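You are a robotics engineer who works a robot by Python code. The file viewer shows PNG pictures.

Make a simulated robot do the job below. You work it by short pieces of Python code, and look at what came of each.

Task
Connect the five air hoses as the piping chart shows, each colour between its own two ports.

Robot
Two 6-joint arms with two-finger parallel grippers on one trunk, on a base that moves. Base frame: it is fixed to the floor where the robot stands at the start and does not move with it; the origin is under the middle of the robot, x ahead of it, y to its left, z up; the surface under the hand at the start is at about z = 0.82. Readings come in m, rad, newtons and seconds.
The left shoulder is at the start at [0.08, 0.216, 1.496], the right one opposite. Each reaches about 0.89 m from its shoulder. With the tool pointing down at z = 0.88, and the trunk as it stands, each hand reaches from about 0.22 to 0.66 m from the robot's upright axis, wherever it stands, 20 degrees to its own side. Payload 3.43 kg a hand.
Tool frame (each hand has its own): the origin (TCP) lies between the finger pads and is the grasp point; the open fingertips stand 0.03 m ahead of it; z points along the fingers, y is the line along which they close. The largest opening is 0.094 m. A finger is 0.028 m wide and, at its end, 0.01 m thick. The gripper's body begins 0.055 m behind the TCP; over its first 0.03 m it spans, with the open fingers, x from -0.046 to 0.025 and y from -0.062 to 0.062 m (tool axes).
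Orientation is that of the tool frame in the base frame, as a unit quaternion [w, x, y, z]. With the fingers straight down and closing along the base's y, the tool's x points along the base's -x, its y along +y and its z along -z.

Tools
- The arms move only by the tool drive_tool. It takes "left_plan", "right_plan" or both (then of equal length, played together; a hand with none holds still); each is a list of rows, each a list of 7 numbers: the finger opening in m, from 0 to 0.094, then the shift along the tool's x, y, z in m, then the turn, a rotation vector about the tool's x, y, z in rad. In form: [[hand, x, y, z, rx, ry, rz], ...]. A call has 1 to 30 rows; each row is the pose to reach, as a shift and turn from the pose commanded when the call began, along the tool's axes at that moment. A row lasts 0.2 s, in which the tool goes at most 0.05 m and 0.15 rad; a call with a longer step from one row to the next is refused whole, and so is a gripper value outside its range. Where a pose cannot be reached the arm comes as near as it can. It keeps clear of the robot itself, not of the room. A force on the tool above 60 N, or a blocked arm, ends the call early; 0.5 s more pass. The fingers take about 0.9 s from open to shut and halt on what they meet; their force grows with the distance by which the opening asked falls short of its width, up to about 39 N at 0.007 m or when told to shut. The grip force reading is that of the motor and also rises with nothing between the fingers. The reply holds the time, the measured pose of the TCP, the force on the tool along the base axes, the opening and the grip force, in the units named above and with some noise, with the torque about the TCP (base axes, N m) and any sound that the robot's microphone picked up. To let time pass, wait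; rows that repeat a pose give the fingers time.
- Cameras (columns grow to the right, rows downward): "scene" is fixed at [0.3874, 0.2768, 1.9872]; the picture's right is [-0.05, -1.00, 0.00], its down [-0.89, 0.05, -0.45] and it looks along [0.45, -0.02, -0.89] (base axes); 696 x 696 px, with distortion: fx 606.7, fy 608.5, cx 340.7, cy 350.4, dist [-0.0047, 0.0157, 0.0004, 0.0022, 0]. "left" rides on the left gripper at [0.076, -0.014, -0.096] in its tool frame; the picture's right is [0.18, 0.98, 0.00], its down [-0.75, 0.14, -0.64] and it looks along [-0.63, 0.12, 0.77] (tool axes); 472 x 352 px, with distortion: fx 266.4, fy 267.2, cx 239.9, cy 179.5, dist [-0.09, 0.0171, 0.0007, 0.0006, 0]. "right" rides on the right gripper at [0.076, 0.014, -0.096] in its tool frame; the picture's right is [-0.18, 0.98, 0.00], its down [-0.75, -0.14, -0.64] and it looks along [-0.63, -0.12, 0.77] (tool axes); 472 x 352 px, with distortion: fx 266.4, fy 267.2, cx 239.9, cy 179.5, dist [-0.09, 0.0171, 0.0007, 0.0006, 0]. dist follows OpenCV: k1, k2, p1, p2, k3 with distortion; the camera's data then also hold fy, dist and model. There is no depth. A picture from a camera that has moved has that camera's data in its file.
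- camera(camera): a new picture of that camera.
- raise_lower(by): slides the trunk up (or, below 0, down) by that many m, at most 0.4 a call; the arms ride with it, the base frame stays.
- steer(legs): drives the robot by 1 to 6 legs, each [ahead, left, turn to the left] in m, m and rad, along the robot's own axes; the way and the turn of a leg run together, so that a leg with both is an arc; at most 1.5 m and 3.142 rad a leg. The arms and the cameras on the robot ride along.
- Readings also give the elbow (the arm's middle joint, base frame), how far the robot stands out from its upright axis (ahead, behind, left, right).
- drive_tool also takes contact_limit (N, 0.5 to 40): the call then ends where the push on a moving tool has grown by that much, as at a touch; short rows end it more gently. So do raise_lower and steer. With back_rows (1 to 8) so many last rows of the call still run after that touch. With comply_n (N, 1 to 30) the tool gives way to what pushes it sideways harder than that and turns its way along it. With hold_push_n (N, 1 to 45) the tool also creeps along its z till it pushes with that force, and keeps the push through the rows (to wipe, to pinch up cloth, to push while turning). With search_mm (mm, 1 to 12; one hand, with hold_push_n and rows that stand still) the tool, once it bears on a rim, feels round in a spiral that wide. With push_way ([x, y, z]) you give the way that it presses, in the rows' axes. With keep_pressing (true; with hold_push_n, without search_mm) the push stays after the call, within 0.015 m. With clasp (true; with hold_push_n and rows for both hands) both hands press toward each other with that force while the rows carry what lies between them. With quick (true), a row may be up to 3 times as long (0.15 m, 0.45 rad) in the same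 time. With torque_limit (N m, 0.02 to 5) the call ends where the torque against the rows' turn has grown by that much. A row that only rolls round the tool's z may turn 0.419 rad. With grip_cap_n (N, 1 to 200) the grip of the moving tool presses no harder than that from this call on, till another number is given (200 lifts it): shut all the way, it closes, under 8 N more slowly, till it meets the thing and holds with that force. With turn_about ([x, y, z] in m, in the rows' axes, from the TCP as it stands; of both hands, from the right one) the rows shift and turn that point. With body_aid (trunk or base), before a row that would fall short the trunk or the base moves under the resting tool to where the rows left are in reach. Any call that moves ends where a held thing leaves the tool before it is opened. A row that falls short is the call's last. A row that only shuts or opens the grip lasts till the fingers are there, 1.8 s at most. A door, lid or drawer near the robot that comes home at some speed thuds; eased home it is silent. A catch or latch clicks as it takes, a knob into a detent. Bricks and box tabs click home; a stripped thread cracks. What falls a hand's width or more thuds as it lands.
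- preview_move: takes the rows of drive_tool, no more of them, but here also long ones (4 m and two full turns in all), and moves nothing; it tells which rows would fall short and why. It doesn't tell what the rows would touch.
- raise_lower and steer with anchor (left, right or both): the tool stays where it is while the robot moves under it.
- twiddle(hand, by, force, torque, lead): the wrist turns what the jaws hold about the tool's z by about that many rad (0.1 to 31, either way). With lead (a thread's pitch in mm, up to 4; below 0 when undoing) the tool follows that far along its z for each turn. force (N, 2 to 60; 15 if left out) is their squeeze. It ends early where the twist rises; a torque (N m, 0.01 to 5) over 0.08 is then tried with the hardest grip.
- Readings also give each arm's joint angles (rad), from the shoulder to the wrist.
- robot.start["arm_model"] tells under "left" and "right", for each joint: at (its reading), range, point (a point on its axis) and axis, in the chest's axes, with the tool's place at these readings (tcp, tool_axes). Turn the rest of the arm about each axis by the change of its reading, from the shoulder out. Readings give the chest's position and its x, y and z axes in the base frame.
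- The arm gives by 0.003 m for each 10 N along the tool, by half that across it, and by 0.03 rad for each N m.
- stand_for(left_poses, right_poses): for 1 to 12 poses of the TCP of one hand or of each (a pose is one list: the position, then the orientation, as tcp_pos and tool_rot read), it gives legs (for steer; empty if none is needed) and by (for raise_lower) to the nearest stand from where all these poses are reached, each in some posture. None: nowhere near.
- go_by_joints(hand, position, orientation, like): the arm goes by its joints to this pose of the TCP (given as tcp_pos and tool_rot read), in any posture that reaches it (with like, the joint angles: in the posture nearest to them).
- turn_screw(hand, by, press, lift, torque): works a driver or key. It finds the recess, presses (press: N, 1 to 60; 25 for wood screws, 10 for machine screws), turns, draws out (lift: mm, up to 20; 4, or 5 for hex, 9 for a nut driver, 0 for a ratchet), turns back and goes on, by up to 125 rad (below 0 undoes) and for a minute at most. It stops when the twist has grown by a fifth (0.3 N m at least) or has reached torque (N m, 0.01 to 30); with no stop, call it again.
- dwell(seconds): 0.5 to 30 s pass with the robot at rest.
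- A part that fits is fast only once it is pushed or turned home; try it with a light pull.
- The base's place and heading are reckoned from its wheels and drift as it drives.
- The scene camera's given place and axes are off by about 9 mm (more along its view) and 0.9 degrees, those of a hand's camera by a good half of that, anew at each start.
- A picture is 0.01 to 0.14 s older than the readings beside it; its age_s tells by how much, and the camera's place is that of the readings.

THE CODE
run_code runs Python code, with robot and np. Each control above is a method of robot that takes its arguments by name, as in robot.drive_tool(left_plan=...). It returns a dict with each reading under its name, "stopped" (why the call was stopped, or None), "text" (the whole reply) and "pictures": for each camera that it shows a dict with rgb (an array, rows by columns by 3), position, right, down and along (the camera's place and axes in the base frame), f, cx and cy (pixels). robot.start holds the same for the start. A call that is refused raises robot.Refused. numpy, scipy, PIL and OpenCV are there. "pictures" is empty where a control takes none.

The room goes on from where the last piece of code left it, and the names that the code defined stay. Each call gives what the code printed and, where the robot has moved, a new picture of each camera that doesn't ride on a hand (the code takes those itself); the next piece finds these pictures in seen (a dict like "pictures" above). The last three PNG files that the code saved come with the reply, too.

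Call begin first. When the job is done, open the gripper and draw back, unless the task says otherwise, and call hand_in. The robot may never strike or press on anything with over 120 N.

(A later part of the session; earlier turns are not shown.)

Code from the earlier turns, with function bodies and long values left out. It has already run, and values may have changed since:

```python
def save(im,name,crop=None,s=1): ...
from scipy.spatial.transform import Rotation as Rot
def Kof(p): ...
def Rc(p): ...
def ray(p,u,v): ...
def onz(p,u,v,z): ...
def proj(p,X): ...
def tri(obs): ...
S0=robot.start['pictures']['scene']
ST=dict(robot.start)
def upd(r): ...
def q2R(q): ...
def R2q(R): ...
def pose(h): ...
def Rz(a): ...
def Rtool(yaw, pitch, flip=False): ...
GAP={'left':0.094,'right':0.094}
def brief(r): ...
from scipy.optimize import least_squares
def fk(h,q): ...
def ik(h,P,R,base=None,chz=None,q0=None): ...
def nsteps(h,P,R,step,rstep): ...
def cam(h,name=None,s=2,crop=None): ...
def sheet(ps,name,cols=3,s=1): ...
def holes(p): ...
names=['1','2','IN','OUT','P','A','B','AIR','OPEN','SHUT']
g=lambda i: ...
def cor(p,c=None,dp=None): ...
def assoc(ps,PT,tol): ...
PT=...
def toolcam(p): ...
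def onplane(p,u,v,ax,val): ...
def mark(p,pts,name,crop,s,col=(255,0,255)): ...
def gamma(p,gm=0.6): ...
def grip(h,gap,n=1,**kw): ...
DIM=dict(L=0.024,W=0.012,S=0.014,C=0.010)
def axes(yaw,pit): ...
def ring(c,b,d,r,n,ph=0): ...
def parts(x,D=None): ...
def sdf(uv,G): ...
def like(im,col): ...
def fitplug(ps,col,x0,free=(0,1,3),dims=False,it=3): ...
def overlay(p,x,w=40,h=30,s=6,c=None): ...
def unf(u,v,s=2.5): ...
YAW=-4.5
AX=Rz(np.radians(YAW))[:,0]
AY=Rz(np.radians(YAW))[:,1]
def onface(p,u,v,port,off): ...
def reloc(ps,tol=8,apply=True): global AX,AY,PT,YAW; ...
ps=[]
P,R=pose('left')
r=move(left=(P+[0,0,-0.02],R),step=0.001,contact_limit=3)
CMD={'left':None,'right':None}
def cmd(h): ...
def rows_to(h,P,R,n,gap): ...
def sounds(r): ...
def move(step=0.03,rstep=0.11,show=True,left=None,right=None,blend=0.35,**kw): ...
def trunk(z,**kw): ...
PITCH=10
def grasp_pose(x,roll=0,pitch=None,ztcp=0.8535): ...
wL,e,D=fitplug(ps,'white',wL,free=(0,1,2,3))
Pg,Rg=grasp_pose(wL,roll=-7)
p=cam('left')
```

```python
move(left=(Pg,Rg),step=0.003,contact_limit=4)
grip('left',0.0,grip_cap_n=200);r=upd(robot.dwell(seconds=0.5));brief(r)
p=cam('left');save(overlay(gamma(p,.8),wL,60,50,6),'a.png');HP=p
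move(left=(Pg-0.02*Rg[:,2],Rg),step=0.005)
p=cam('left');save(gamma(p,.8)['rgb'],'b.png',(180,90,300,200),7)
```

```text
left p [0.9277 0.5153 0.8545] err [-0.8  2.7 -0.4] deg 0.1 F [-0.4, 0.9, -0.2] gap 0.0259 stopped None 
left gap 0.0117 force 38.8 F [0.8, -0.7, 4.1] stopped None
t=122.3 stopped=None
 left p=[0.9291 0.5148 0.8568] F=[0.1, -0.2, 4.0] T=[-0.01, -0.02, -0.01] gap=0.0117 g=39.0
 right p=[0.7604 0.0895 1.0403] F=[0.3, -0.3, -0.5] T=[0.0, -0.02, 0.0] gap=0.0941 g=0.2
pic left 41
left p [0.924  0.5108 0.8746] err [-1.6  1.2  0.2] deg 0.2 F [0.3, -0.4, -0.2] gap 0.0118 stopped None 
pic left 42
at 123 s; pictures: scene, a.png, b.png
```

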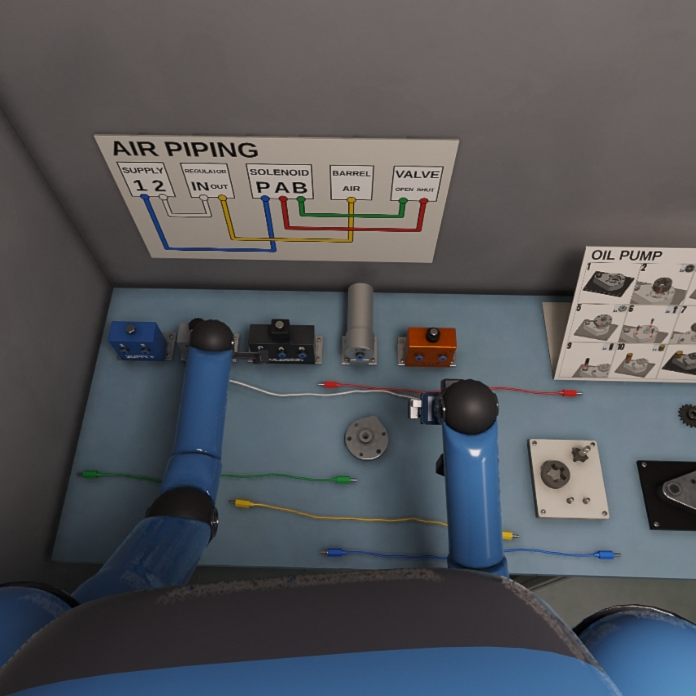

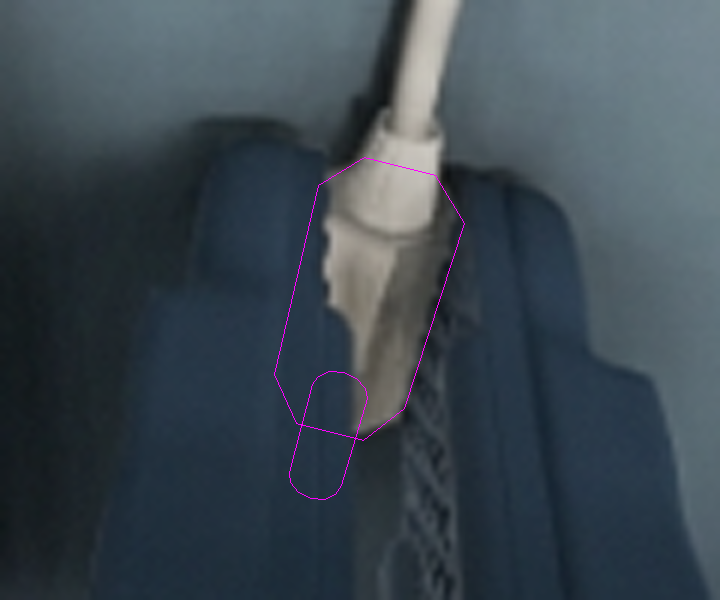

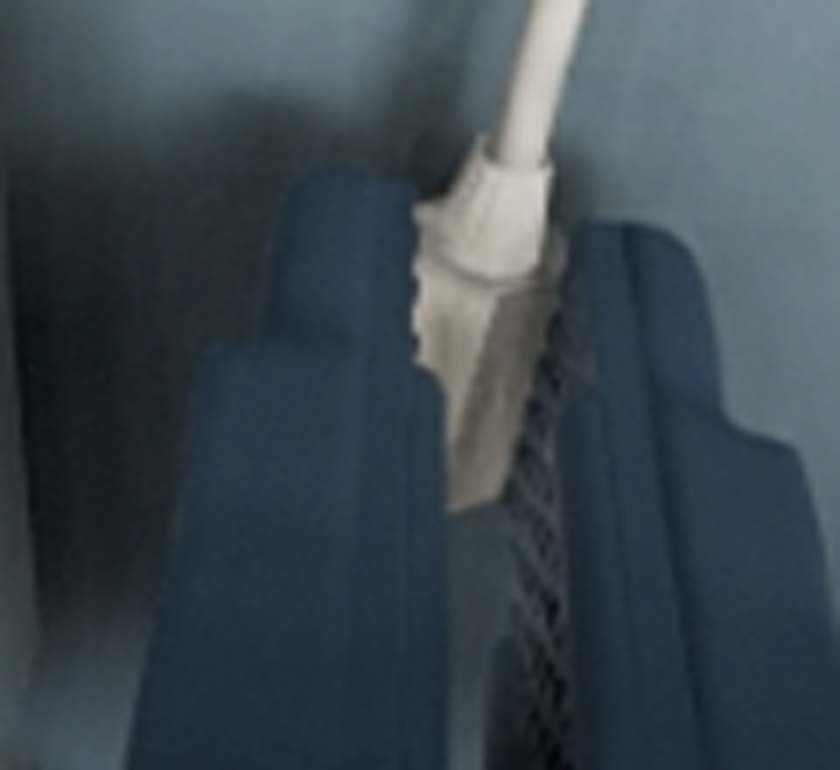

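```python
move(left=([0.89,0.53,0.915],Rg),step=0.02)
move(left=([0.89,0.57,0.915],Rtool(YAW,10)),step=0.02)
print(ik('right',[0.87,0.44,0.98],Rtool(80,25)))
print(ik('right',[0.87,0.42,0.97],Rtool(80,20)))
```

```text
left p [0.8912 0.5298 0.9142] err [ 1.2 -0.2 -0.8] deg 0.2 F [0.1, -0.6, 0.2] gap 0.0118 stopped None 
left p [0.8913 0.5691 0.9152] err [ 1.3 -0.9  0.2] deg 0.4 F [0.3, 0.2, -0.4] gap 0.0118 stopped None 
(array([-0.5949,  0.6713,  0.    ,  0.9854,  0.3415, -1.3835, -0.9098]), np.float64(1.3430798158698896e-09), array([0.575 , 0.2004, 1.1752]))
(array([-0.5868,  0.6747,  0.    ,  0.9695,  0.2742, -1.4276, -0.91  ]), np.float64(6.961069201865751e-10), array([0.5768, 0.199 , 1.1761]))
at 128 s; pictures: scene
```

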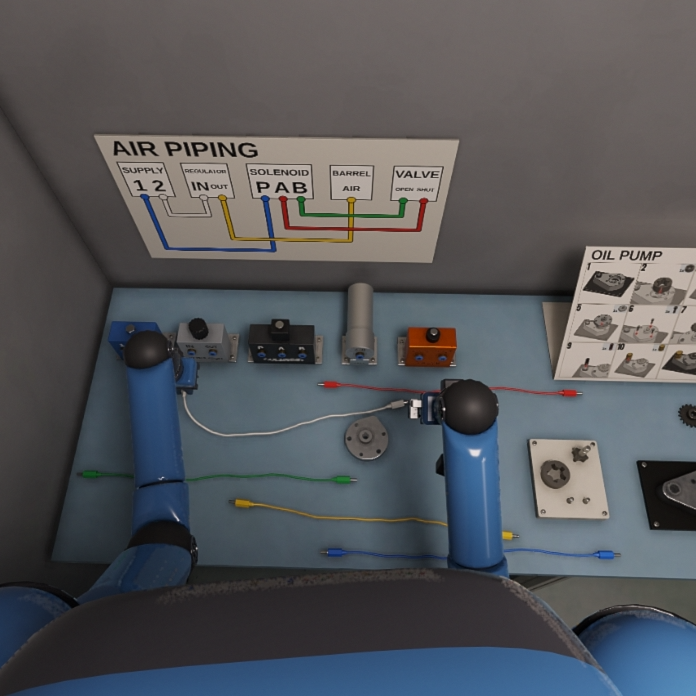

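```python
move(right=([0.84,0.30,1.0],Rtool(80,25)))
move(right=([0.87,0.43,0.96],Rtool(78,25)))
p=cam('right');V1=p;V1['other']=pose('left');save(gamma(p,.8)['rgb'][::-1,::-1],'a.png',s=2.5)
Pl,Rl=pose('left');uv=proj(cor(p),Pl+Rl@[-0.006,0,0.028])[0].astype(int);print(uv)
save(gamma(p,.8)['rgb'],'b.png',(uv[0]-50,uv[1]-40,uv[0]+50,uv[1]+40),10)
```

```text
right p [0.8405 0.3    0.9998] err [ 0.5  0.  -0.2] deg 0.4 F [-0.3, 0.2, 0.5] gap 0.0941 stopped None 
right p [0.8702 0.4289 0.9553] err [ 0.2 -1.1 -4.7] deg 0.3 F [-0.1, 0.6, -0.1] gap 0.0941 stopped None 
pic right 43
[260 176]
at 133 s; pictures: scene, a.png, b.png
```

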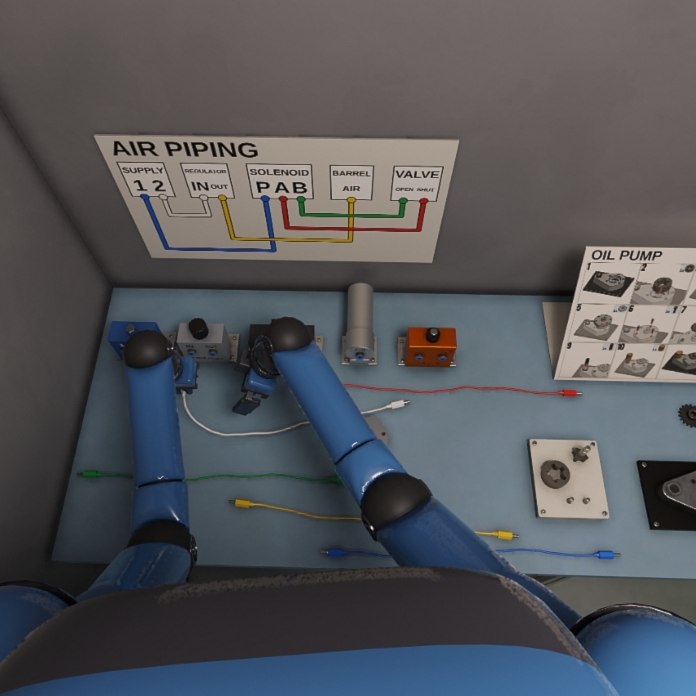

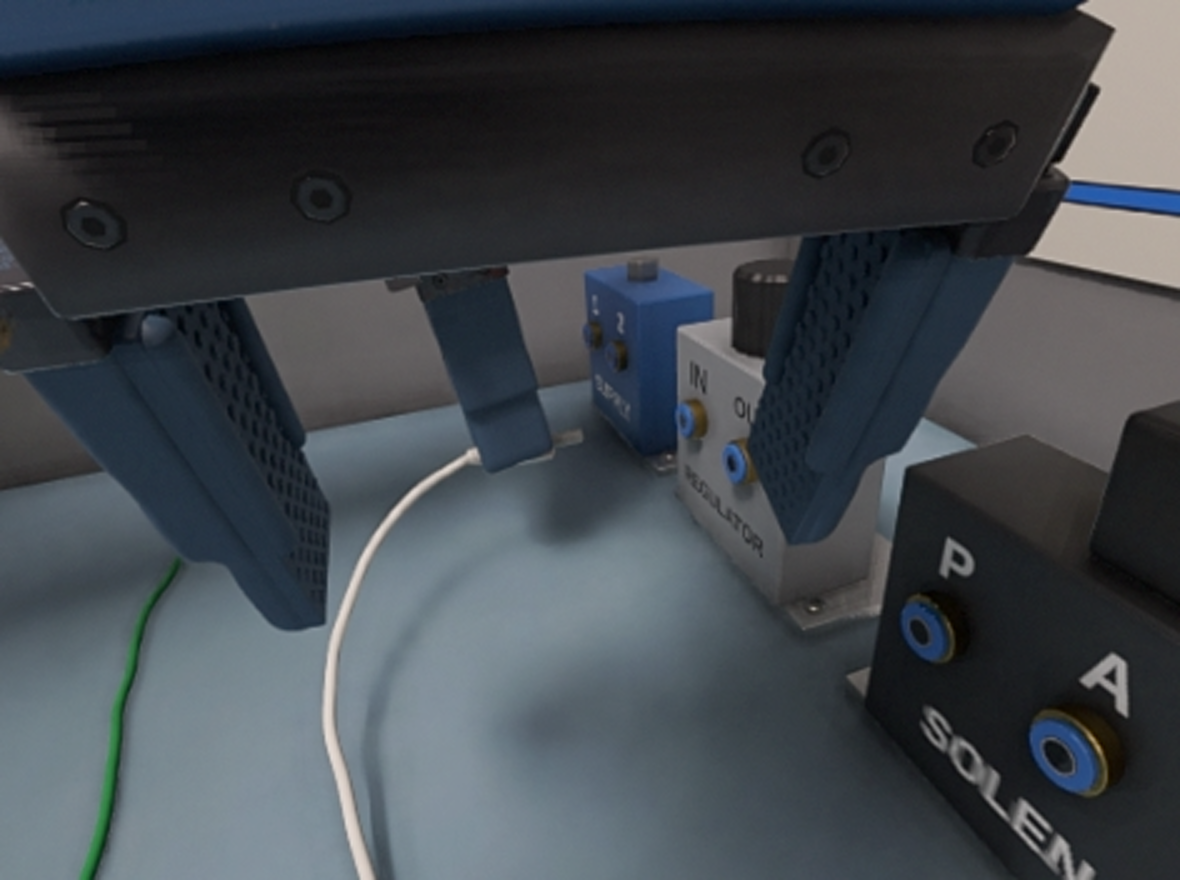

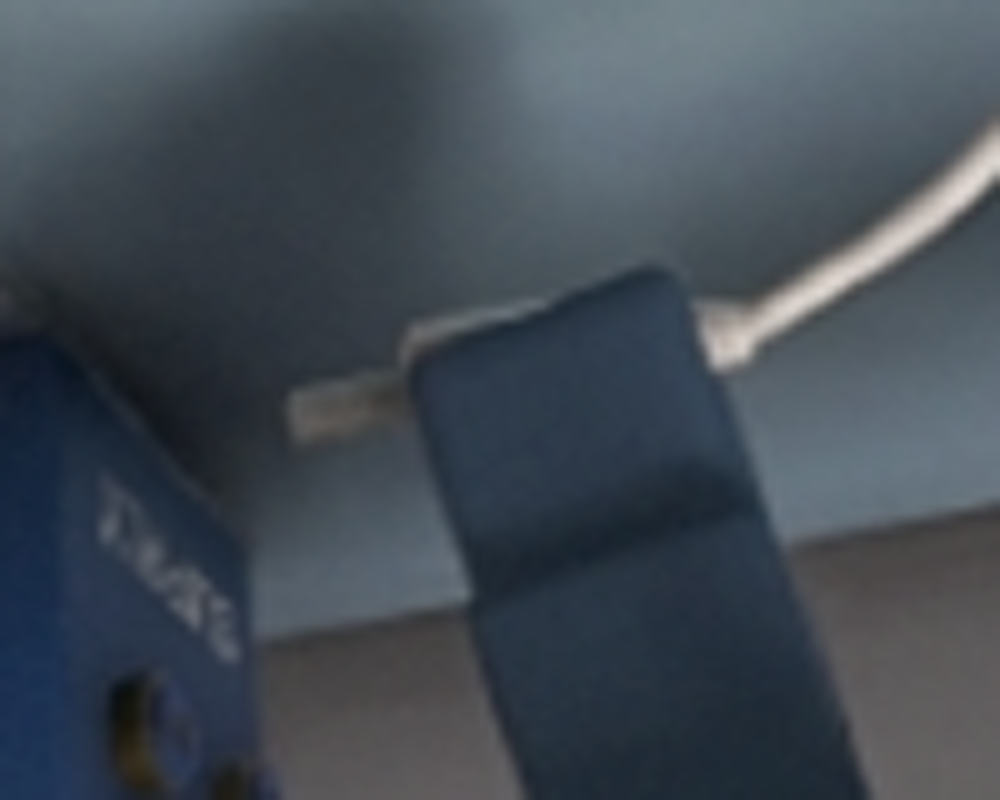

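```python
def inframe(c,PR):
    P,R=PR;t=dict(c);t['position']=R.T@(c['position']-P)
    for k in('right','down','along'): t[k]=R.T@c[k]
    return t
t=inframe(cor(V1),V1['other'])
cz=lambda u,v:(210+(u+.5)/10-.5,136+(v+.5)/10-.5)
tip=onplane(t,*cz(292,417),1,0);rear=onplane(t,*cz(748,336),1,0);mid=onplane(t,*cz(400,398),1,0)
print(tip,mid,rear,np.degrees(np.arctan2((tip-rear)[2],-(tip-rear)[0])),np.linalg.norm(tip-rear))
print('finger corners',onplane(t,*cz(410,358),1,-0.009),onplane(t,*cz(668,260),1,-0.009))
Pq,Rq=HP['tcp'];a=axes(wL[3],0)[0]
print('pred',Rq.T@(np.r_[wL[:2],0.8285]+a*(DIM['L']/2+DIM['S'])-Pq),Rq.T@a)
V1['holes']=holes(V1);print([(n,proj(cor(V1),PT[n])[0].round(1)) for n in('IN','OUT','P','A')],np.round(V1['holes'],1))
```

```text
[-0.0291  0.      0.0358] [-0.0173  0.      0.0334] [0.019  0.     0.0262] 11.205140418928552 0.0490110581384764
finger corners [-0.0138 -0.009   0.0326] [ 0.0141 -0.009   0.0329]
pred [-0.0276  0.0005  0.0339] [-0.9841 -0.0016  0.1779]
[('IN', array([198.4, 182.8])), ('OUT', array([177.9, 165.7])), ('P', array([101.9,  99.2])), ('A', array([46.1, 50.2]))] [[198.4 183.   12.6  80. ]]
at 133 s; pictures: none, as the robot has not moved
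```

```python
HELD={'left':dict(tip=np.array([-0.0285,0,0.0337]),pitch=10.5)}
def port_pose(h,n,so,d=(0,0)):
    R=Rtool(YAW,HELD[h]['pitch'])
    if 'roll' in HELD[h]: R=Rot.from_rotvec(AX*np.radians(HELD[h]['roll'])).as_matrix()@R
    return PT[n]-so*AX+d[0]*AY+np.array([0,0,d[1]])-R@HELD[h]['tip'],R
def tiprel(h,n):
    P,R=pose(h);e=P+R@HELD[h]['tip']-PT[n];return np.array([e@AX,e@AY,e[2]])*1e3
def settle(h,P,R,n=2,tol=0.0007):
    for i in range(n):
        p=pose(h)[0]
        if np.linalg.norm(p-P)<tol: break
        c=cmd(h);CMD[h]=(0.3*c[0]+0.7*p,c[1]);move(**{h:(P,R)},step=0.003,show=False,blend=0.0)
move(left=port_pose('left','2',0.035,(-0.012,0.0)),step=0.015)
p=cam('left');p['holes']=holes(p);print([(n,proj(cor(p),PT[n])[0].round(1)) for n in('1','2','IN')],np.round(p['holes'],1))
save(gamma(p,.8)['rgb'],'a.png',s=2.5)
move(left=port_pose('left','2',0.008),step=0.006);settle('left',*port_pose('left','2',0.008));print(tiprel('left','2'))
p=cam('left');im1=mark(gamma(p,.7),proj(cor(p),PT['2']),None,(190,130,290,230),6)
p=cam('right');uv=proj(cor(p),PT['2'])[0].astype(int);im2=mark(gamma(p,.7),proj(cor(p),PT['2']),None,(uv[0]-25,uv[1]-25,uv[0]+25,uv[1]+25),12)
sheet([im1,im2],'b.png',2)
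```

```text
left p [0.9107 0.6505 0.9115] err [-0.2 -0.   1.1] deg 0.4 F [0.3, 0.3, 0.7] gap 0.0118 stopped None 
pic left 44
[('1', array([295.9, 210.9])), ('2', array([243.7, 203.2])), ('IN', array([118.4, 184. ]))] [[ 59.6 173.8  87.2 110. ]
 [118.4 182.8  79.6 110. ]
 [ 67.5 319.9   2.1  80. ]
 [ 73.2 322.9   6.6  80. ]
 [200.3 326.2   2.6  80. ]
 [207.2 326.2   4.3  80. ]
 [ 74.1 328.5   9.5  80. ]
 [ 80.8 328.3   4.4  80. ]
 [ 80.1 334.8   4.9  80. ]
 [147.2 335.9   7.6  80. ]
 [127.9 335.4   3.4  80. ]
 [ 63.4 336.2   8.3  80. ]
 [121.3 336.6   3.1  80. ]
 [ 80.2 338.7   6.2  80. ]
 [ 75.4 340.6   7.8  80. ]
 [ 81.  343.1  10.1  80. ]
 [127.  344.5  12.2  80. ]
 [122.  345.1   7.5  80. ]
 [139.1 344.    3.6  80. ]
 [109.8 345.    2.3  80. ]
 [114.2 347.6   6.9  80. ]]
left p [0.9403 0.662  0.9115] err [1.5 1.6 1.1] deg 0.4 F [-1.1, 0.1, 1.0] gap 0.0118 stopped None 
[-8.6419 -2.2918  0.7571]
pic left 45
pic right 46
at 138 s; pictures: scene, a.png, b.png
```

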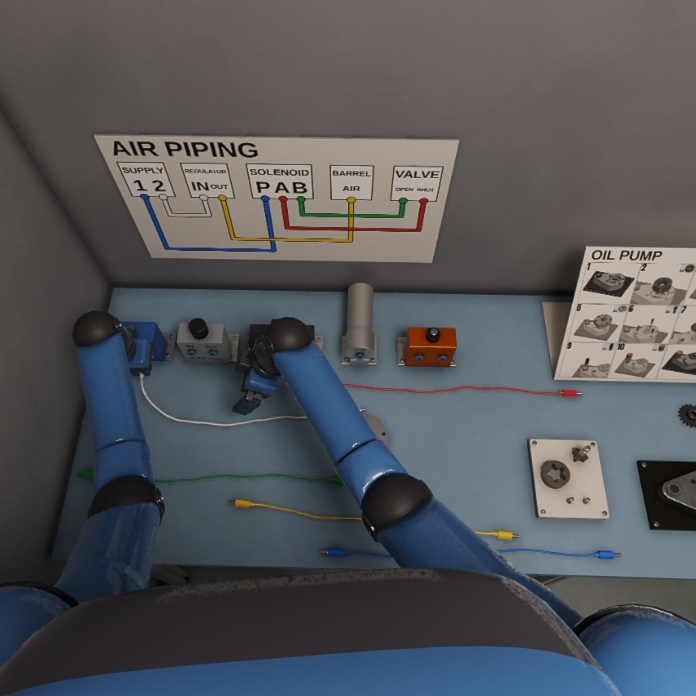

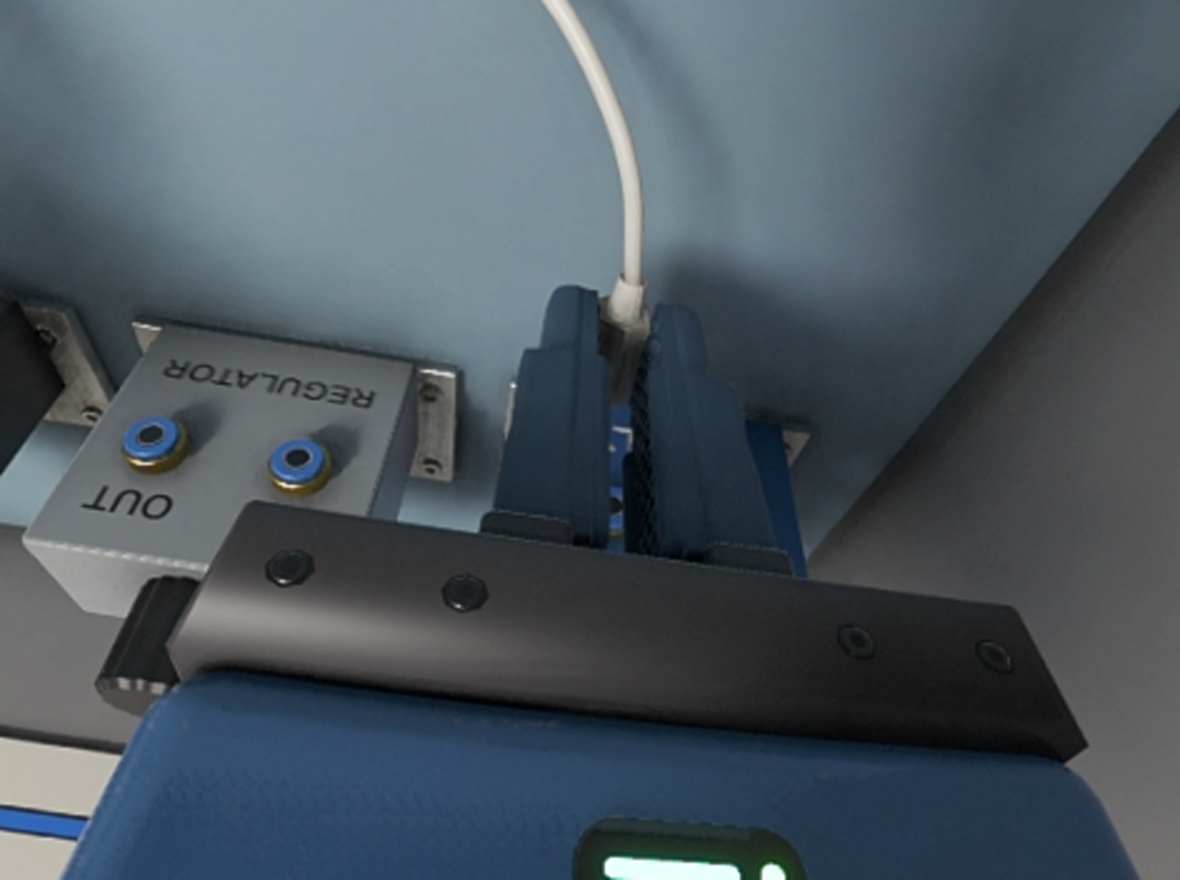

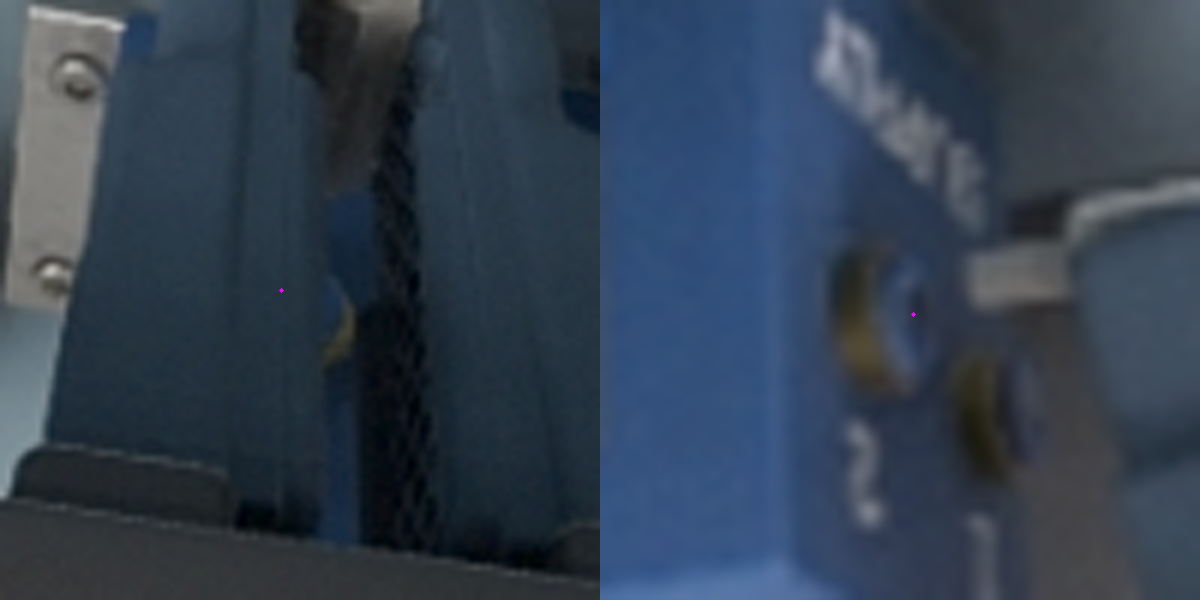

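```python
for i in range(4):
    upd(robot.dwell(seconds=0.5));print(tiprel('left','2'),ST['left_ft_force'])
def nudge(h,d,n=2,**kw):
    # d: (ahead, left, up) in the bench's axes, m
    R=pose(h)[1];v=R.T@(d[0]*AX+d[1]*AY+np.array([0,0,d[2]]))
    r=upd(robot.drive_tool(**{h+'_plan':[[float(GAP[h])]+[float(x) for x in v*k/n]+[0,0,0] for k in range(1,n+1)]},**kw))
    if CMD[h] is not None and not r['stopped']: CMD[h]=(CMD[h][0]+R@v,CMD[h][1])
    else: CMD[h]=None
    return r
for d in[(0,0.001,0),(0,0.001,0),(0,0,0.001)]:
    nudge('left',d);print(d,tiprel('left','2'))
    upd(robot.dwell(seconds=0.5));print('   ',tiprel('left','2'))
p=cam('left');im1=mark(gamma(p,.7),proj(cor(p),PT['2']),None,(190,130,290,230),6)
p=cam('right');uv=proj(cor(p),PT['2'])[0].astype(int);im2=mark(gamma(p,.7),proj(cor(p),PT['2']),None,(uv[0]-25,uv[1]-25,uv[0]+25,uv[1]+25),12)
sheet([im1,im2],'b.png',2)
```

```text
[-8.6398 -2.3538  0.6598] [0.2, 0.1, -0.5]
[-8.7395 -2.3617  0.6598] [0.1, 0.8, 0.3]
[-8.7395 -2.3617  0.6598] [0.2, -0.3, -1.6]
[-8.7395 -2.3617  0.6598] [-0.1, 0.2, -0.1]
(0, 0.001, 0) [-8.0233  0.002   0.9598]
    [-8.0154 -0.0977  0.8598]
(0, 0.001, 0) [-7.6717  0.6317  0.9598]
    [-7.6717  0.6317  0.9598]
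(0, 0, 0.001) [-8.2332  1.3898  3.0598]
    [-8.2332  1.3898  2.8598]
pic left 47
pic right 48
at 143 s; pictures: scene, b.png
```

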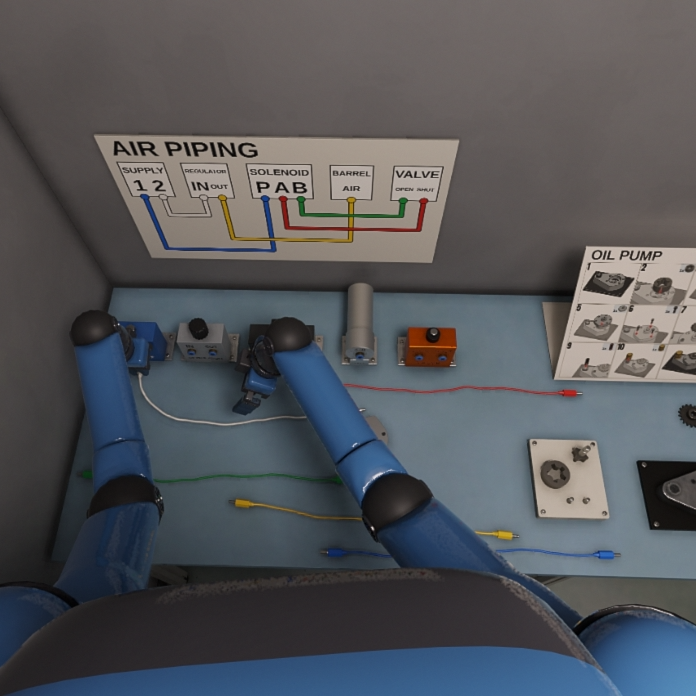

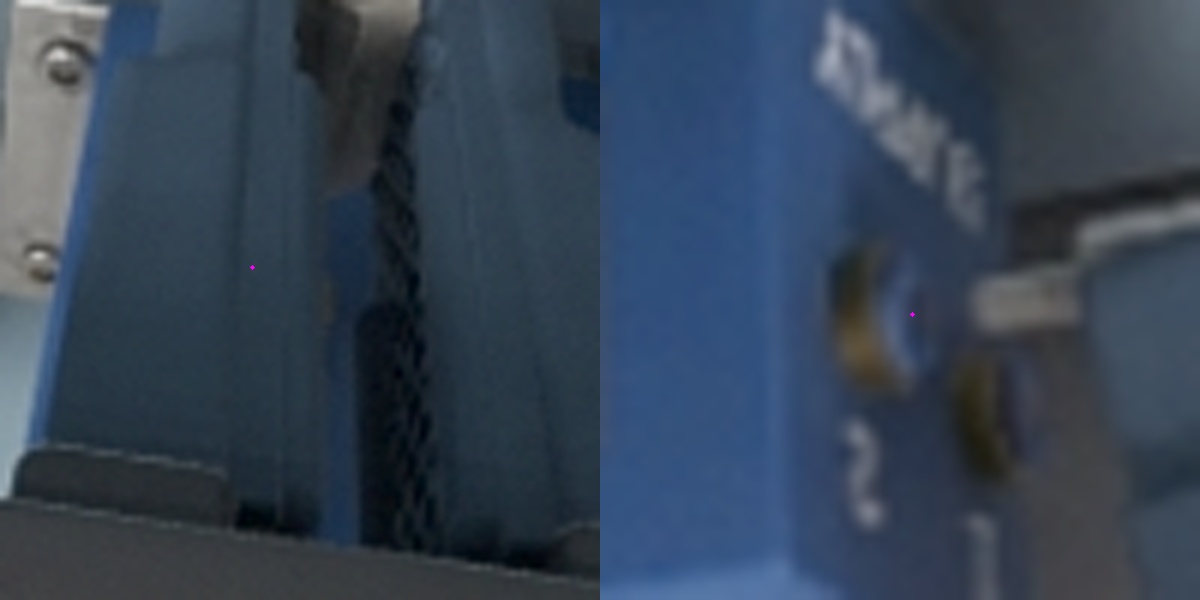

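```python
def side(n,h='right',s=12,w=25):
    p=cam(h);uv=proj(cor(p),PT[n])[0].astype(int)
    return mark(gamma(p,.7),proj(cor(p),PT[n]),None,(uv[0]-w,uv[1]-w,uv[0]+w,uv[1]+w),s)[::-1,::-1]
nudge('left',(0.003,-0.0015,0));print(tiprel('left','2'));i1=side('2')
r=nudge('left',(0.012,0,0),n=12,contact_limit=4);print(tiprel('left','2'),r['stopped'],r['left_ft_force'],sounds(r));i2=side('2')
sheet([i1,i2],'b.png',2)
```

```text
[-4.723  -1.1418  1.4598]
pic right 49
[3.1412 1.7712 2.3254] stopped in row 11 (left hand): the force on the tool changed by as much as was asked; the commanded pose now lies on the row's line, as far along as the tool got [-2.1, 2.2, -0.4] []
pic right 50
at 146 s; pictures: scene, b.png
```

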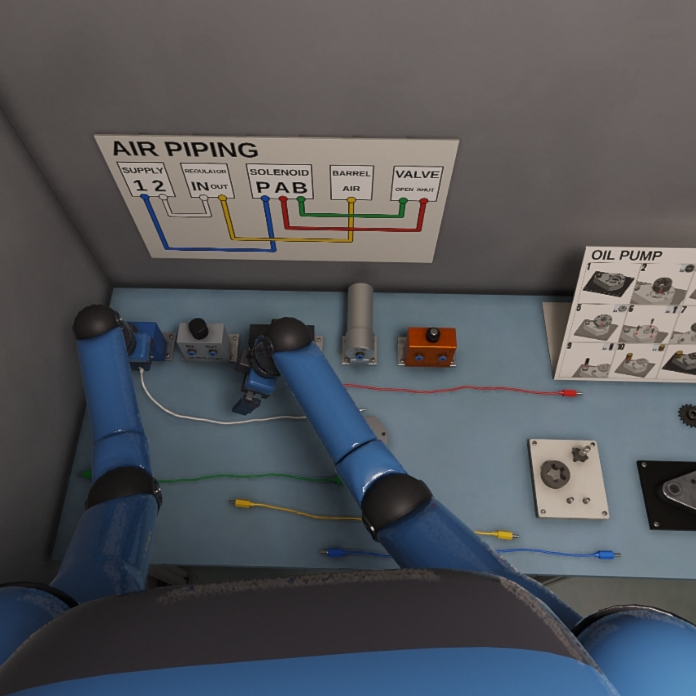

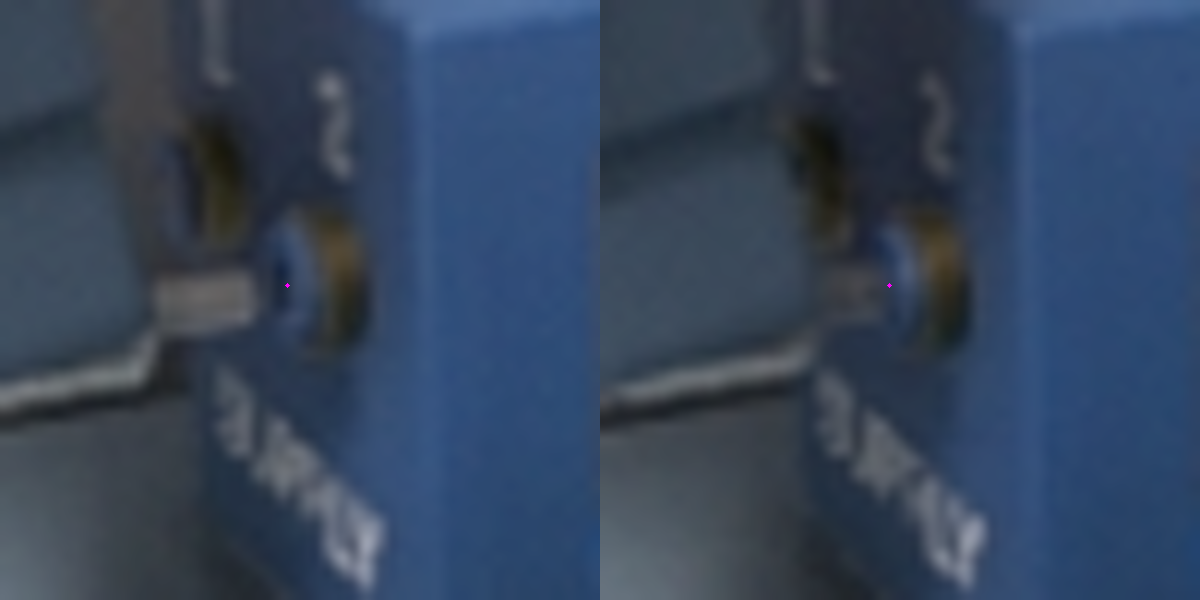

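```python
def Fb(h): 
    F=np.array(ST[h+'_ft_force']);return np.round([F@AX,F@AY,F[2]],1)
nudge('left',(0.001,0.001,0))
for i in range(9):
    r=nudge('left',(0.002,0,0),n=2);print(tiprel('left','2').round(1),r['stopped'],Fb('left'),r['left_ft_torque'],r['left_finger_gap'],sounds(r))
    if Fb('left')[0]<-20 or sounds(r): break
print(r['text'])
save(side('2'),'b.png')
```

```text
[ 3.4 -0.3  1.5] None [-5.   1.3  0.8] [0.04, 0.09, 0.04] 0.0118 []
[5.9 0.9 1.4] None [-4.5  0.9  0.6] [0.01, 0.15, 0.02] 0.0118 []
[6.2 0.8 1.5] None [-6.9 -0.2  1.6] [0.01, 0.18, 0.0] 0.0118 []
[6.3 1.6 1.2] None [-8.9  0.4  1.6] [-0.01, 0.23, 0.01] 0.0118 []
[6.7 1.5 1.2] None [-11.1   1.1   2.4] [0.03, 0.26, 0.03] 0.0118 []
[8.4 0.2 1. ] None [-14.1  -2.3   3. ] [-0.04, 0.34, -0.08] 0.0118 []
[12.6  0.4  1.1] None [-13.7   0.5   2.3] [-0.01, 0.3, 0.0] 0.0118 ['heard: snap']
clock: 150.9
left_tcp_pos: [0.9599, 0.6593, 0.9122]
left_tool_rot: [0.081, 0.04, 0.996, -0.005]
left_ft_force: [-13.6, 1.6, 2.3]
left_ft_torque: [-0.01, 0.3, 0.0]
left_finger_gap: 0.0118
left_grip_force: 38.9
left_joint angles: [0.365, 0.634, 0.0, 0.894, 0.061, -1.374, -0.365]
left_elbow: [0.6232, 0.5784, 1.1627]
right_tcp_pos: [0.8699, 0.4285, 0.9566]
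right_tool_rot: [0.169, -0.616, 0.757, 0.138]
right_ft_force: [-0.3, -0.6, -0.6]
right_ft_torque: [0.03, -0.03, -0.01]
right_finger_gap: 0.0941
right_grip_force: 0.0
right_joint angles: [-0.571, 0.649, 0.0, 0.951, 0.347, -1.328, -0.922]
right_elbow: [0.5674, 0.1971, 1.1679]
left joints allow a turn about the tool's z of: [2.618, -3.316]
trunk travel left (down, up): [-0.767, 0.073]
robot x, y, heading: [0.2925, 0.2996, -0.091]
stands out: [0.671, 0.395, 0.465, 0.362]
chest position: [0.2877, 0.302, 1.4344]
chest axes: [[0.9961, -0.0882, 0.0013], [0.0882, 0.9961, 0.0001], [-0.0013, 0.0, 1.0]]
heard: snap
pic right 51
at 151 s; pictures: scene, b.png
```

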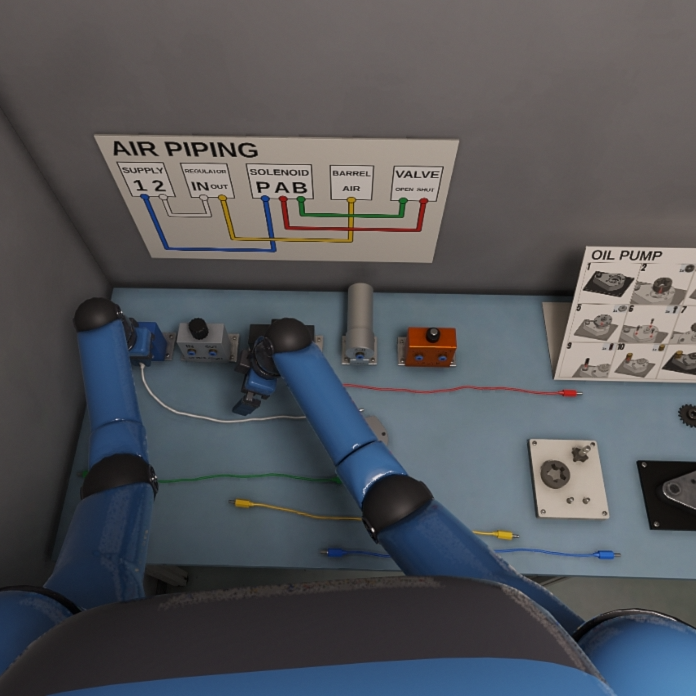

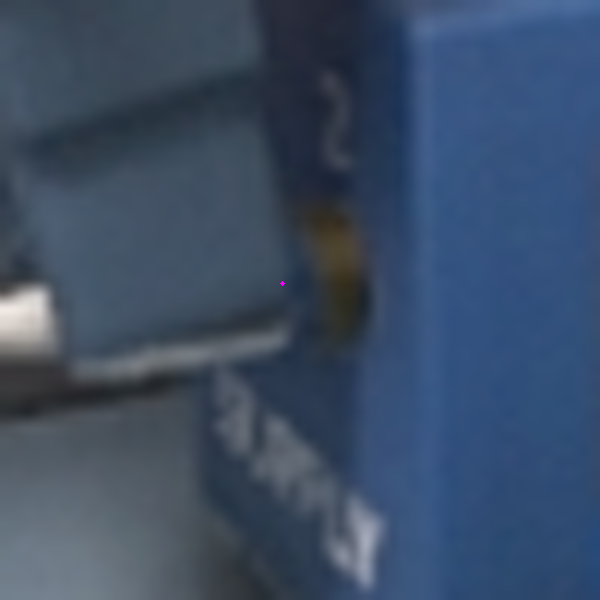

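```python
def st(h,n,r): print(tiprel(h,n).round(1),Fb(h),r[h+'_ft_torque'],r[h+'_finger_gap'],r['stopped'] or '',sounds(r) or '')
for i in range(2):
    r=nudge('left',(0.0015,0,0),n=2);st('left','2',r)
for i in range(14):
    r=nudge('left',(-0.002 if Fb('left')[0]<-3 else -0.0012,0,0),n=2);st('left','2',r)
    if Fb('left')[0]>4 or tiprel('left','2')[0]<9: break
```

```text
[12.6  0.4  1.2] [-14.7   0.3   1.8] [-0.01, 0.34, 0.03] 0.0118  
[12.6  0.5  1.2] [-15.2  -0.6   1.4] [0.02, 0.35, -0.02] 0.0118  
[12.6  0.4  1.2] [-12.5   0.6   1.1] [0.03, 0.35, 0.02] 0.0118  
[12.6  0.5  1.2] [-11.8  -0.4   0.4] [0.0, 0.3, 0.05] 0.0118  
[12.6  0.4  1.2] [-7.2 -0.2  1. ] [0.03, 0.23, 0.01] 0.0118  
[12.6  0.5  1.3] [-2.   1.2 -0.9] [0.05, 0.14, 0.09] 0.0118  
[12.6  0.6  1.3] [-1.2 -0.7  0.8] [0.01, 0.05, 0.05] 0.0118  
[12.6  0.4  1.4] [ 1.3  0.  -2. ] [0.0, 0.03, 0.02] 0.0118  
[12.6  0.5  1.3] [ 5.9  0.8 -1.5] [0.0, -0.08, 0.08] 0.0118
at 156 s; pictures: scene
```

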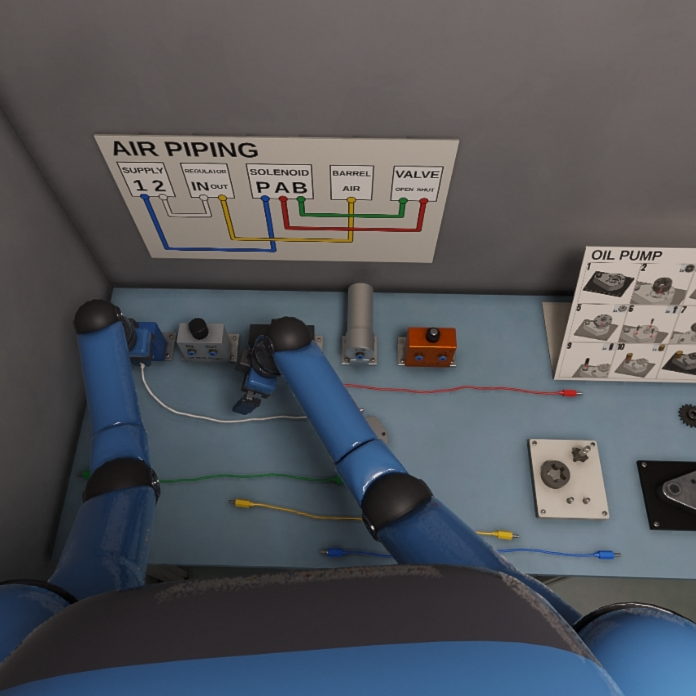

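```python
r=nudge('left',(0.0025,0,0));st('left','2',r)
def release(h):
    grip(h,0.026);CMD[h]=None
    P,R=pose(h);move(**{h:(P-0.008*AX+[0,0,0.03],R)},step=0.008,contact_limit=8,show=False)
    move(**{h:(P-0.04*AX+[0,0,0.07],R)},step=0.02)
release('left')
save(side('2',w=40,s=10),'b.png')
move(right=([0.80,0.25,1.02],Rtool(40,20)))
move(right=([0.74,0.0,1.04],Rtool(YAW,20)))
grip('left',0.094)
move(left=([0.88,0.60,0.96],Rtool(-20,15)))
cam('left','a.png')
```

```text
[12.5  0.4  1.3] [ 1.4 -0.6 -1.6] [-0.03, 0.02, 0.01] 0.0118  
left gap 0.0256 force 0.1 F [0.0, -0.3, -0.5] stopped None
left p [0.917  0.6631 0.9826] err [-1.2 -0.3 -0.5] deg 0.0 F [0.4, -0.3, -1.0] gap 0.0256 stopped None 
pic right 52
right p [0.8016 0.2496 1.0183] err [ 1.6 -0.4 -1.7] deg 0.6 F [-0.5, 0.5, 0.8] gap 0.0941 stopped None 
right p [ 0.7404 -0.0013  1.0381] err [ 0.4 -1.3 -1.9] deg 0.3 F [0.1, -0.1, 0.4] gap 0.0941 stopped None 
left gap 0.0939 force 0.2 F [0.4, -0.5, -0.6] stopped None
left p [0.8815 0.5986 0.959 ] err [ 1.5 -1.4 -1. ] deg 0.1 F [0.0, 0.1, -0.1] gap 0.0939 stopped None 
pic left 53
at 167 s; pictures: scene, b.png, a.png
```

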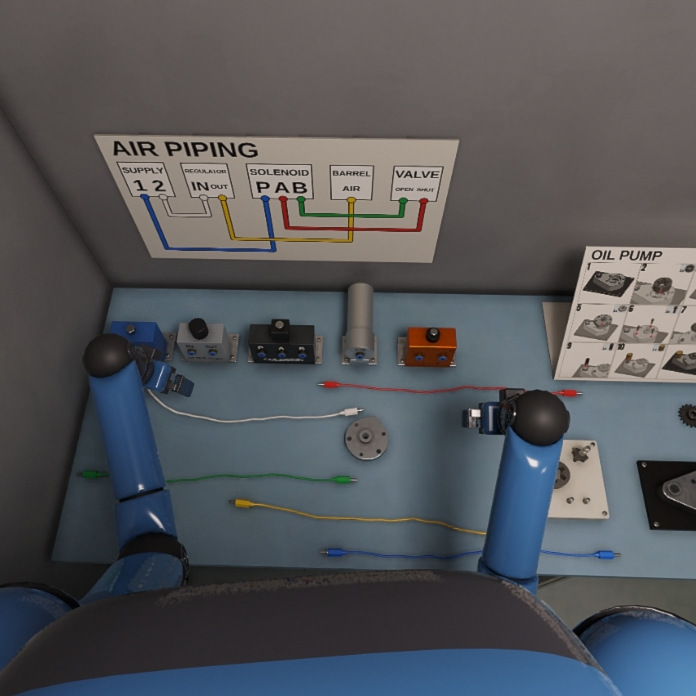

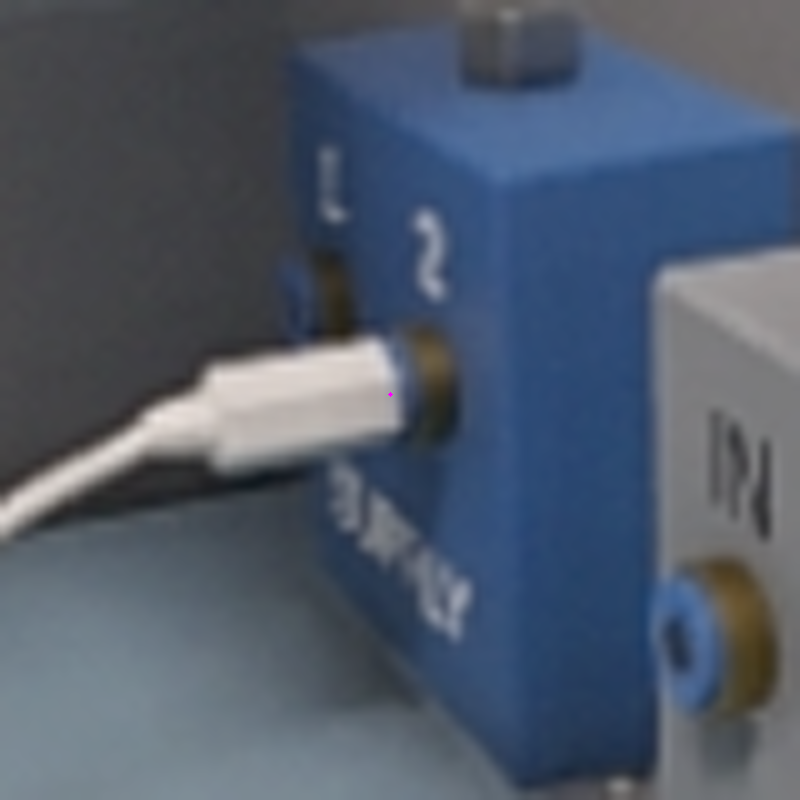

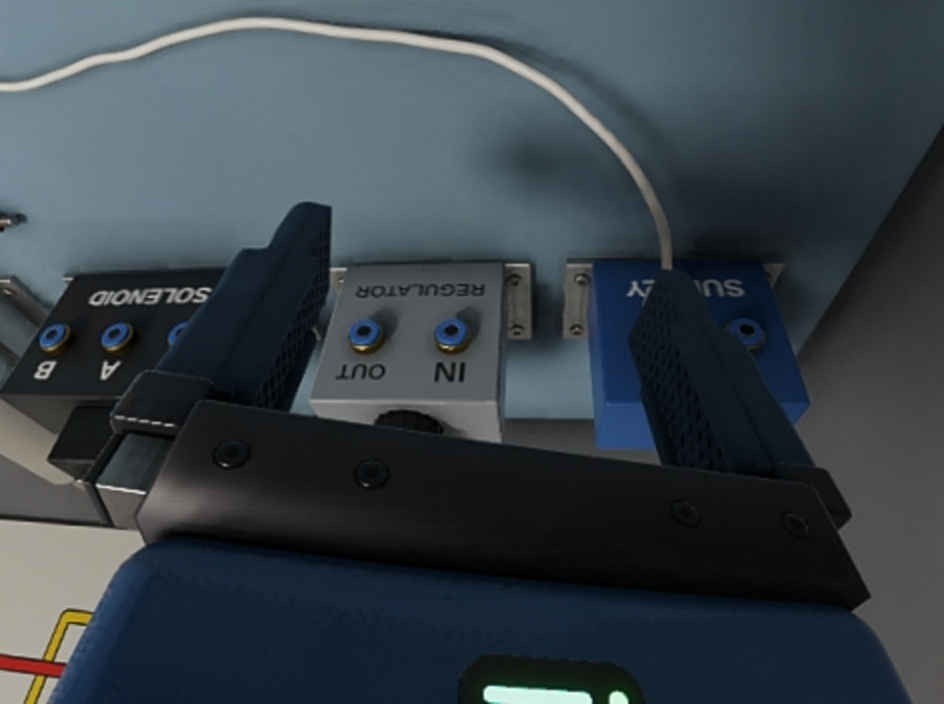

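```python
def guess(u,v,u2,v2,p=None):
    p=p or S0;o=np.array([0.019,0.009,0])
    a=onz(p,u,v,0.828)+o;b=onz(p,u2,v2,0.828)+o
    return np.r_[a,np.arctan2(*(b-a)[[1,0]]),0,0]
def survey(h,col,x0,offs=((0.0,0.085,0),(0.02,0.06,0)),tag='a.png'):
    ps=[];a=axes(x0[3],0)[0];x=np.array(x0)
    for back,up,dy in offs:
        P,R=grasp_pose(x);
        if dy: R=Rz(np.radians(dy))@R
        move(**{h:(P-back*a+[0,0,up],R)});ps.append(cam(h))
        x,e,_=fitplug(ps,col,x,free=(0,1,3));print(x,round(e,3))
    x2,e,_=fitplug(ps,col,x,free=(0,1,2,3,4));print('free',x2,round(e,3))
    sheet([overlay(gamma(p,.8),x,70,55,4) for p in ps],tag,len(ps))
    return x,ps
x0=guess(350,412,361,410);print(x0)
move(left=([0.85,0.40,0.97],Rtool(-60,12)))
xw,ps=survey('left','white',x0,((0.02,0.085,0),(0.0,0.05,0)))
save(ps[-1]['rgb'],'b.png',s=2)
```

```text
[ 0.8469  0.2432  0.828  -1.4336  0.      0.    ]
left p [0.8506 0.4007 0.9697] err [ 0.6  0.7 -0.3] deg 0.4 F [-0.6, 0.3, -0.3] gap 0.0939 stopped None 
left p [0.8423 0.2717 0.9382] err [-0.7 -0.1 -0.3] deg 0.4 F [0.1, -0.3, 0.4] gap 0.0939 stopped None 
pic left 54
[ 0.8492  0.2395  0.828  -1.4637  0.      0.    ] 0.174
left p [0.8474 0.2482 0.9056] err [-0.9 -0.1  2.1] deg 0.3 F [0.0, 0.7, -0.4] gap 0.0939 stopped None 
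pic left 55
[ 0.8497  0.2382  0.828  -1.4685  0.      0.    ] 0.206
free [ 0.8515  0.2313  0.8173 -1.4788  0.0529  0.    ] 0.189
at 172 s; pictures: scene, a.png, b.png
```

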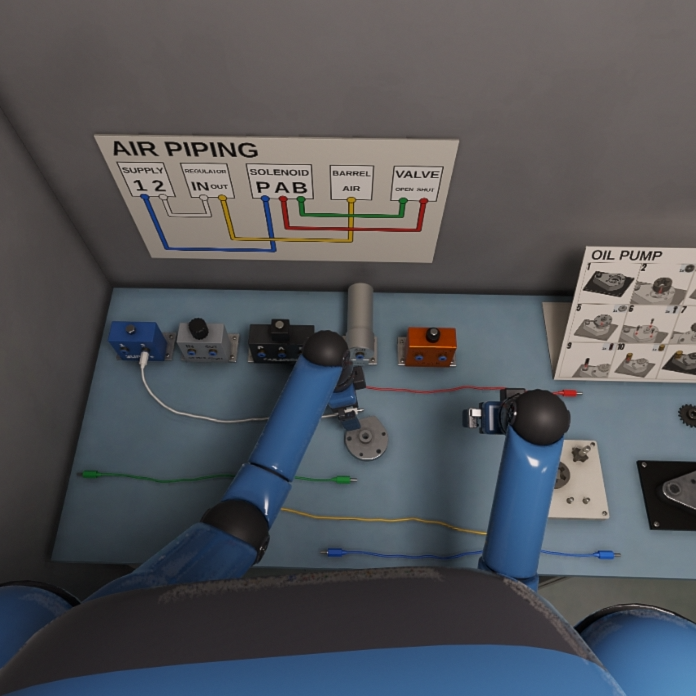

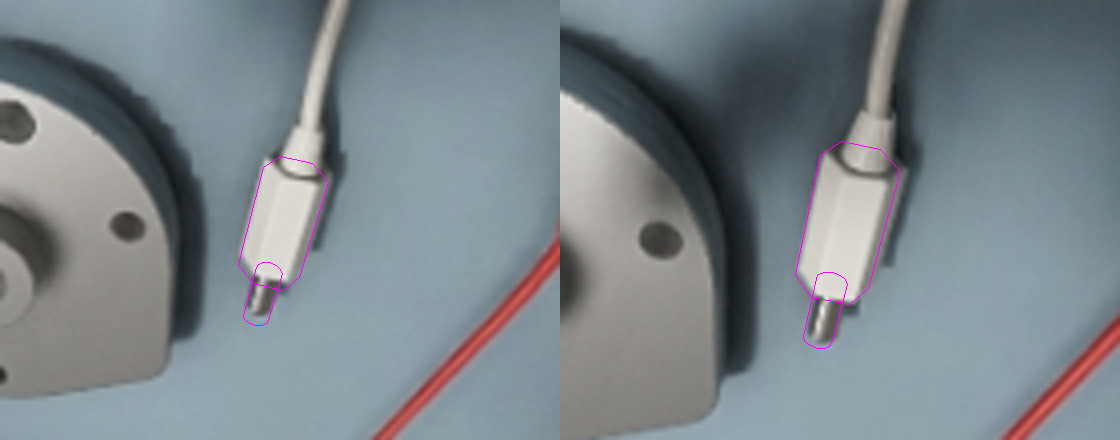

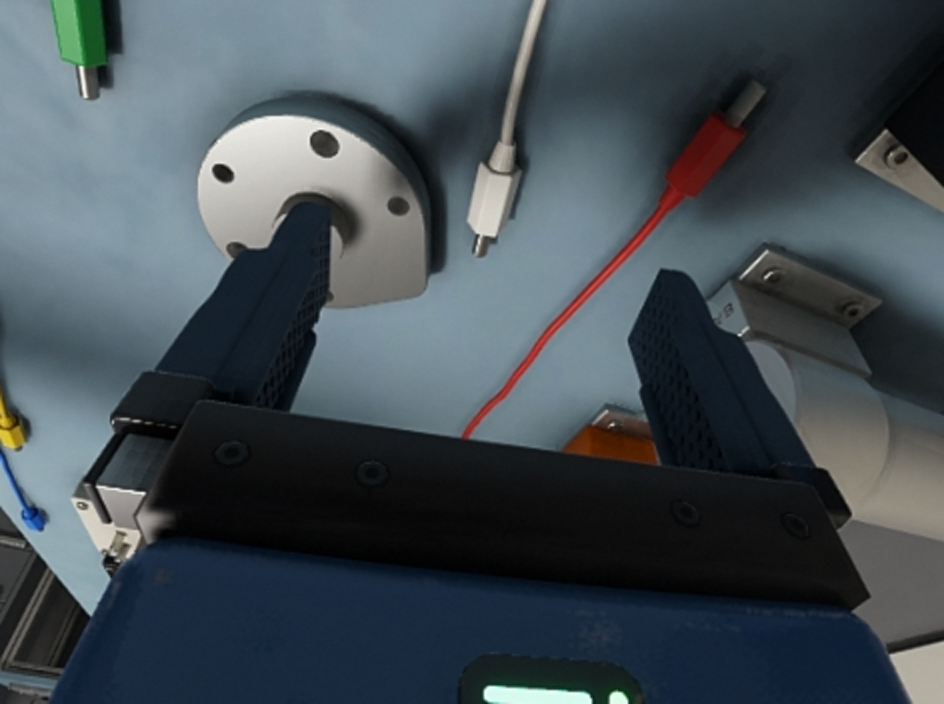

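```python
c=cor(ps[-1]);a,b,_=axes(xw[3],0)
for u,v,z in[(425,225,.833),(428,285,.833),(432,255,.821),(410,180,.833)]:
    X=onz(c,u/2,v/2,z);print((X-xw[:3])@a,(X-xw[:3])@b)
xw,e,_=fitplug(ps[-1:],'white',xw,free=(0,1,3));print(xw)
grip('left',0.022)
Pg,Rg=grasp_pose(xw);Pg=Pg+0.002*b
move(left=(Pg+[0,0,0.018],Rg),step=0.01)
p=cam('left');save(overlay(gamma(p,.8),xw,80,60,6),'a.png')
print(Rg.T@(pose('left')[0]-Pg))
```

```text
0.013507516367890746 -0.0216335053991957
0.04271356691868217 -0.016881397336657465
0.0365829381405119 -0.017244546205361224
-0.0040404183426165 -0.029029481814695217
[ 0.85    0.2375  0.828  -1.4723  0.      0.    ]
left gap 0.0222 force 0.1 F [0.0, -0.1, -0.4] stopped None
left p [0.8516 0.2439 0.8717] err [ 0.5 -2.6  0.2] deg 0.4 F [-0.2, -0.6, -0.4] gap 0.0222 stopped None 
pic left 56
[-0.0058  0.0002 -0.0175]
at 174 s; pictures: scene, a.png
```

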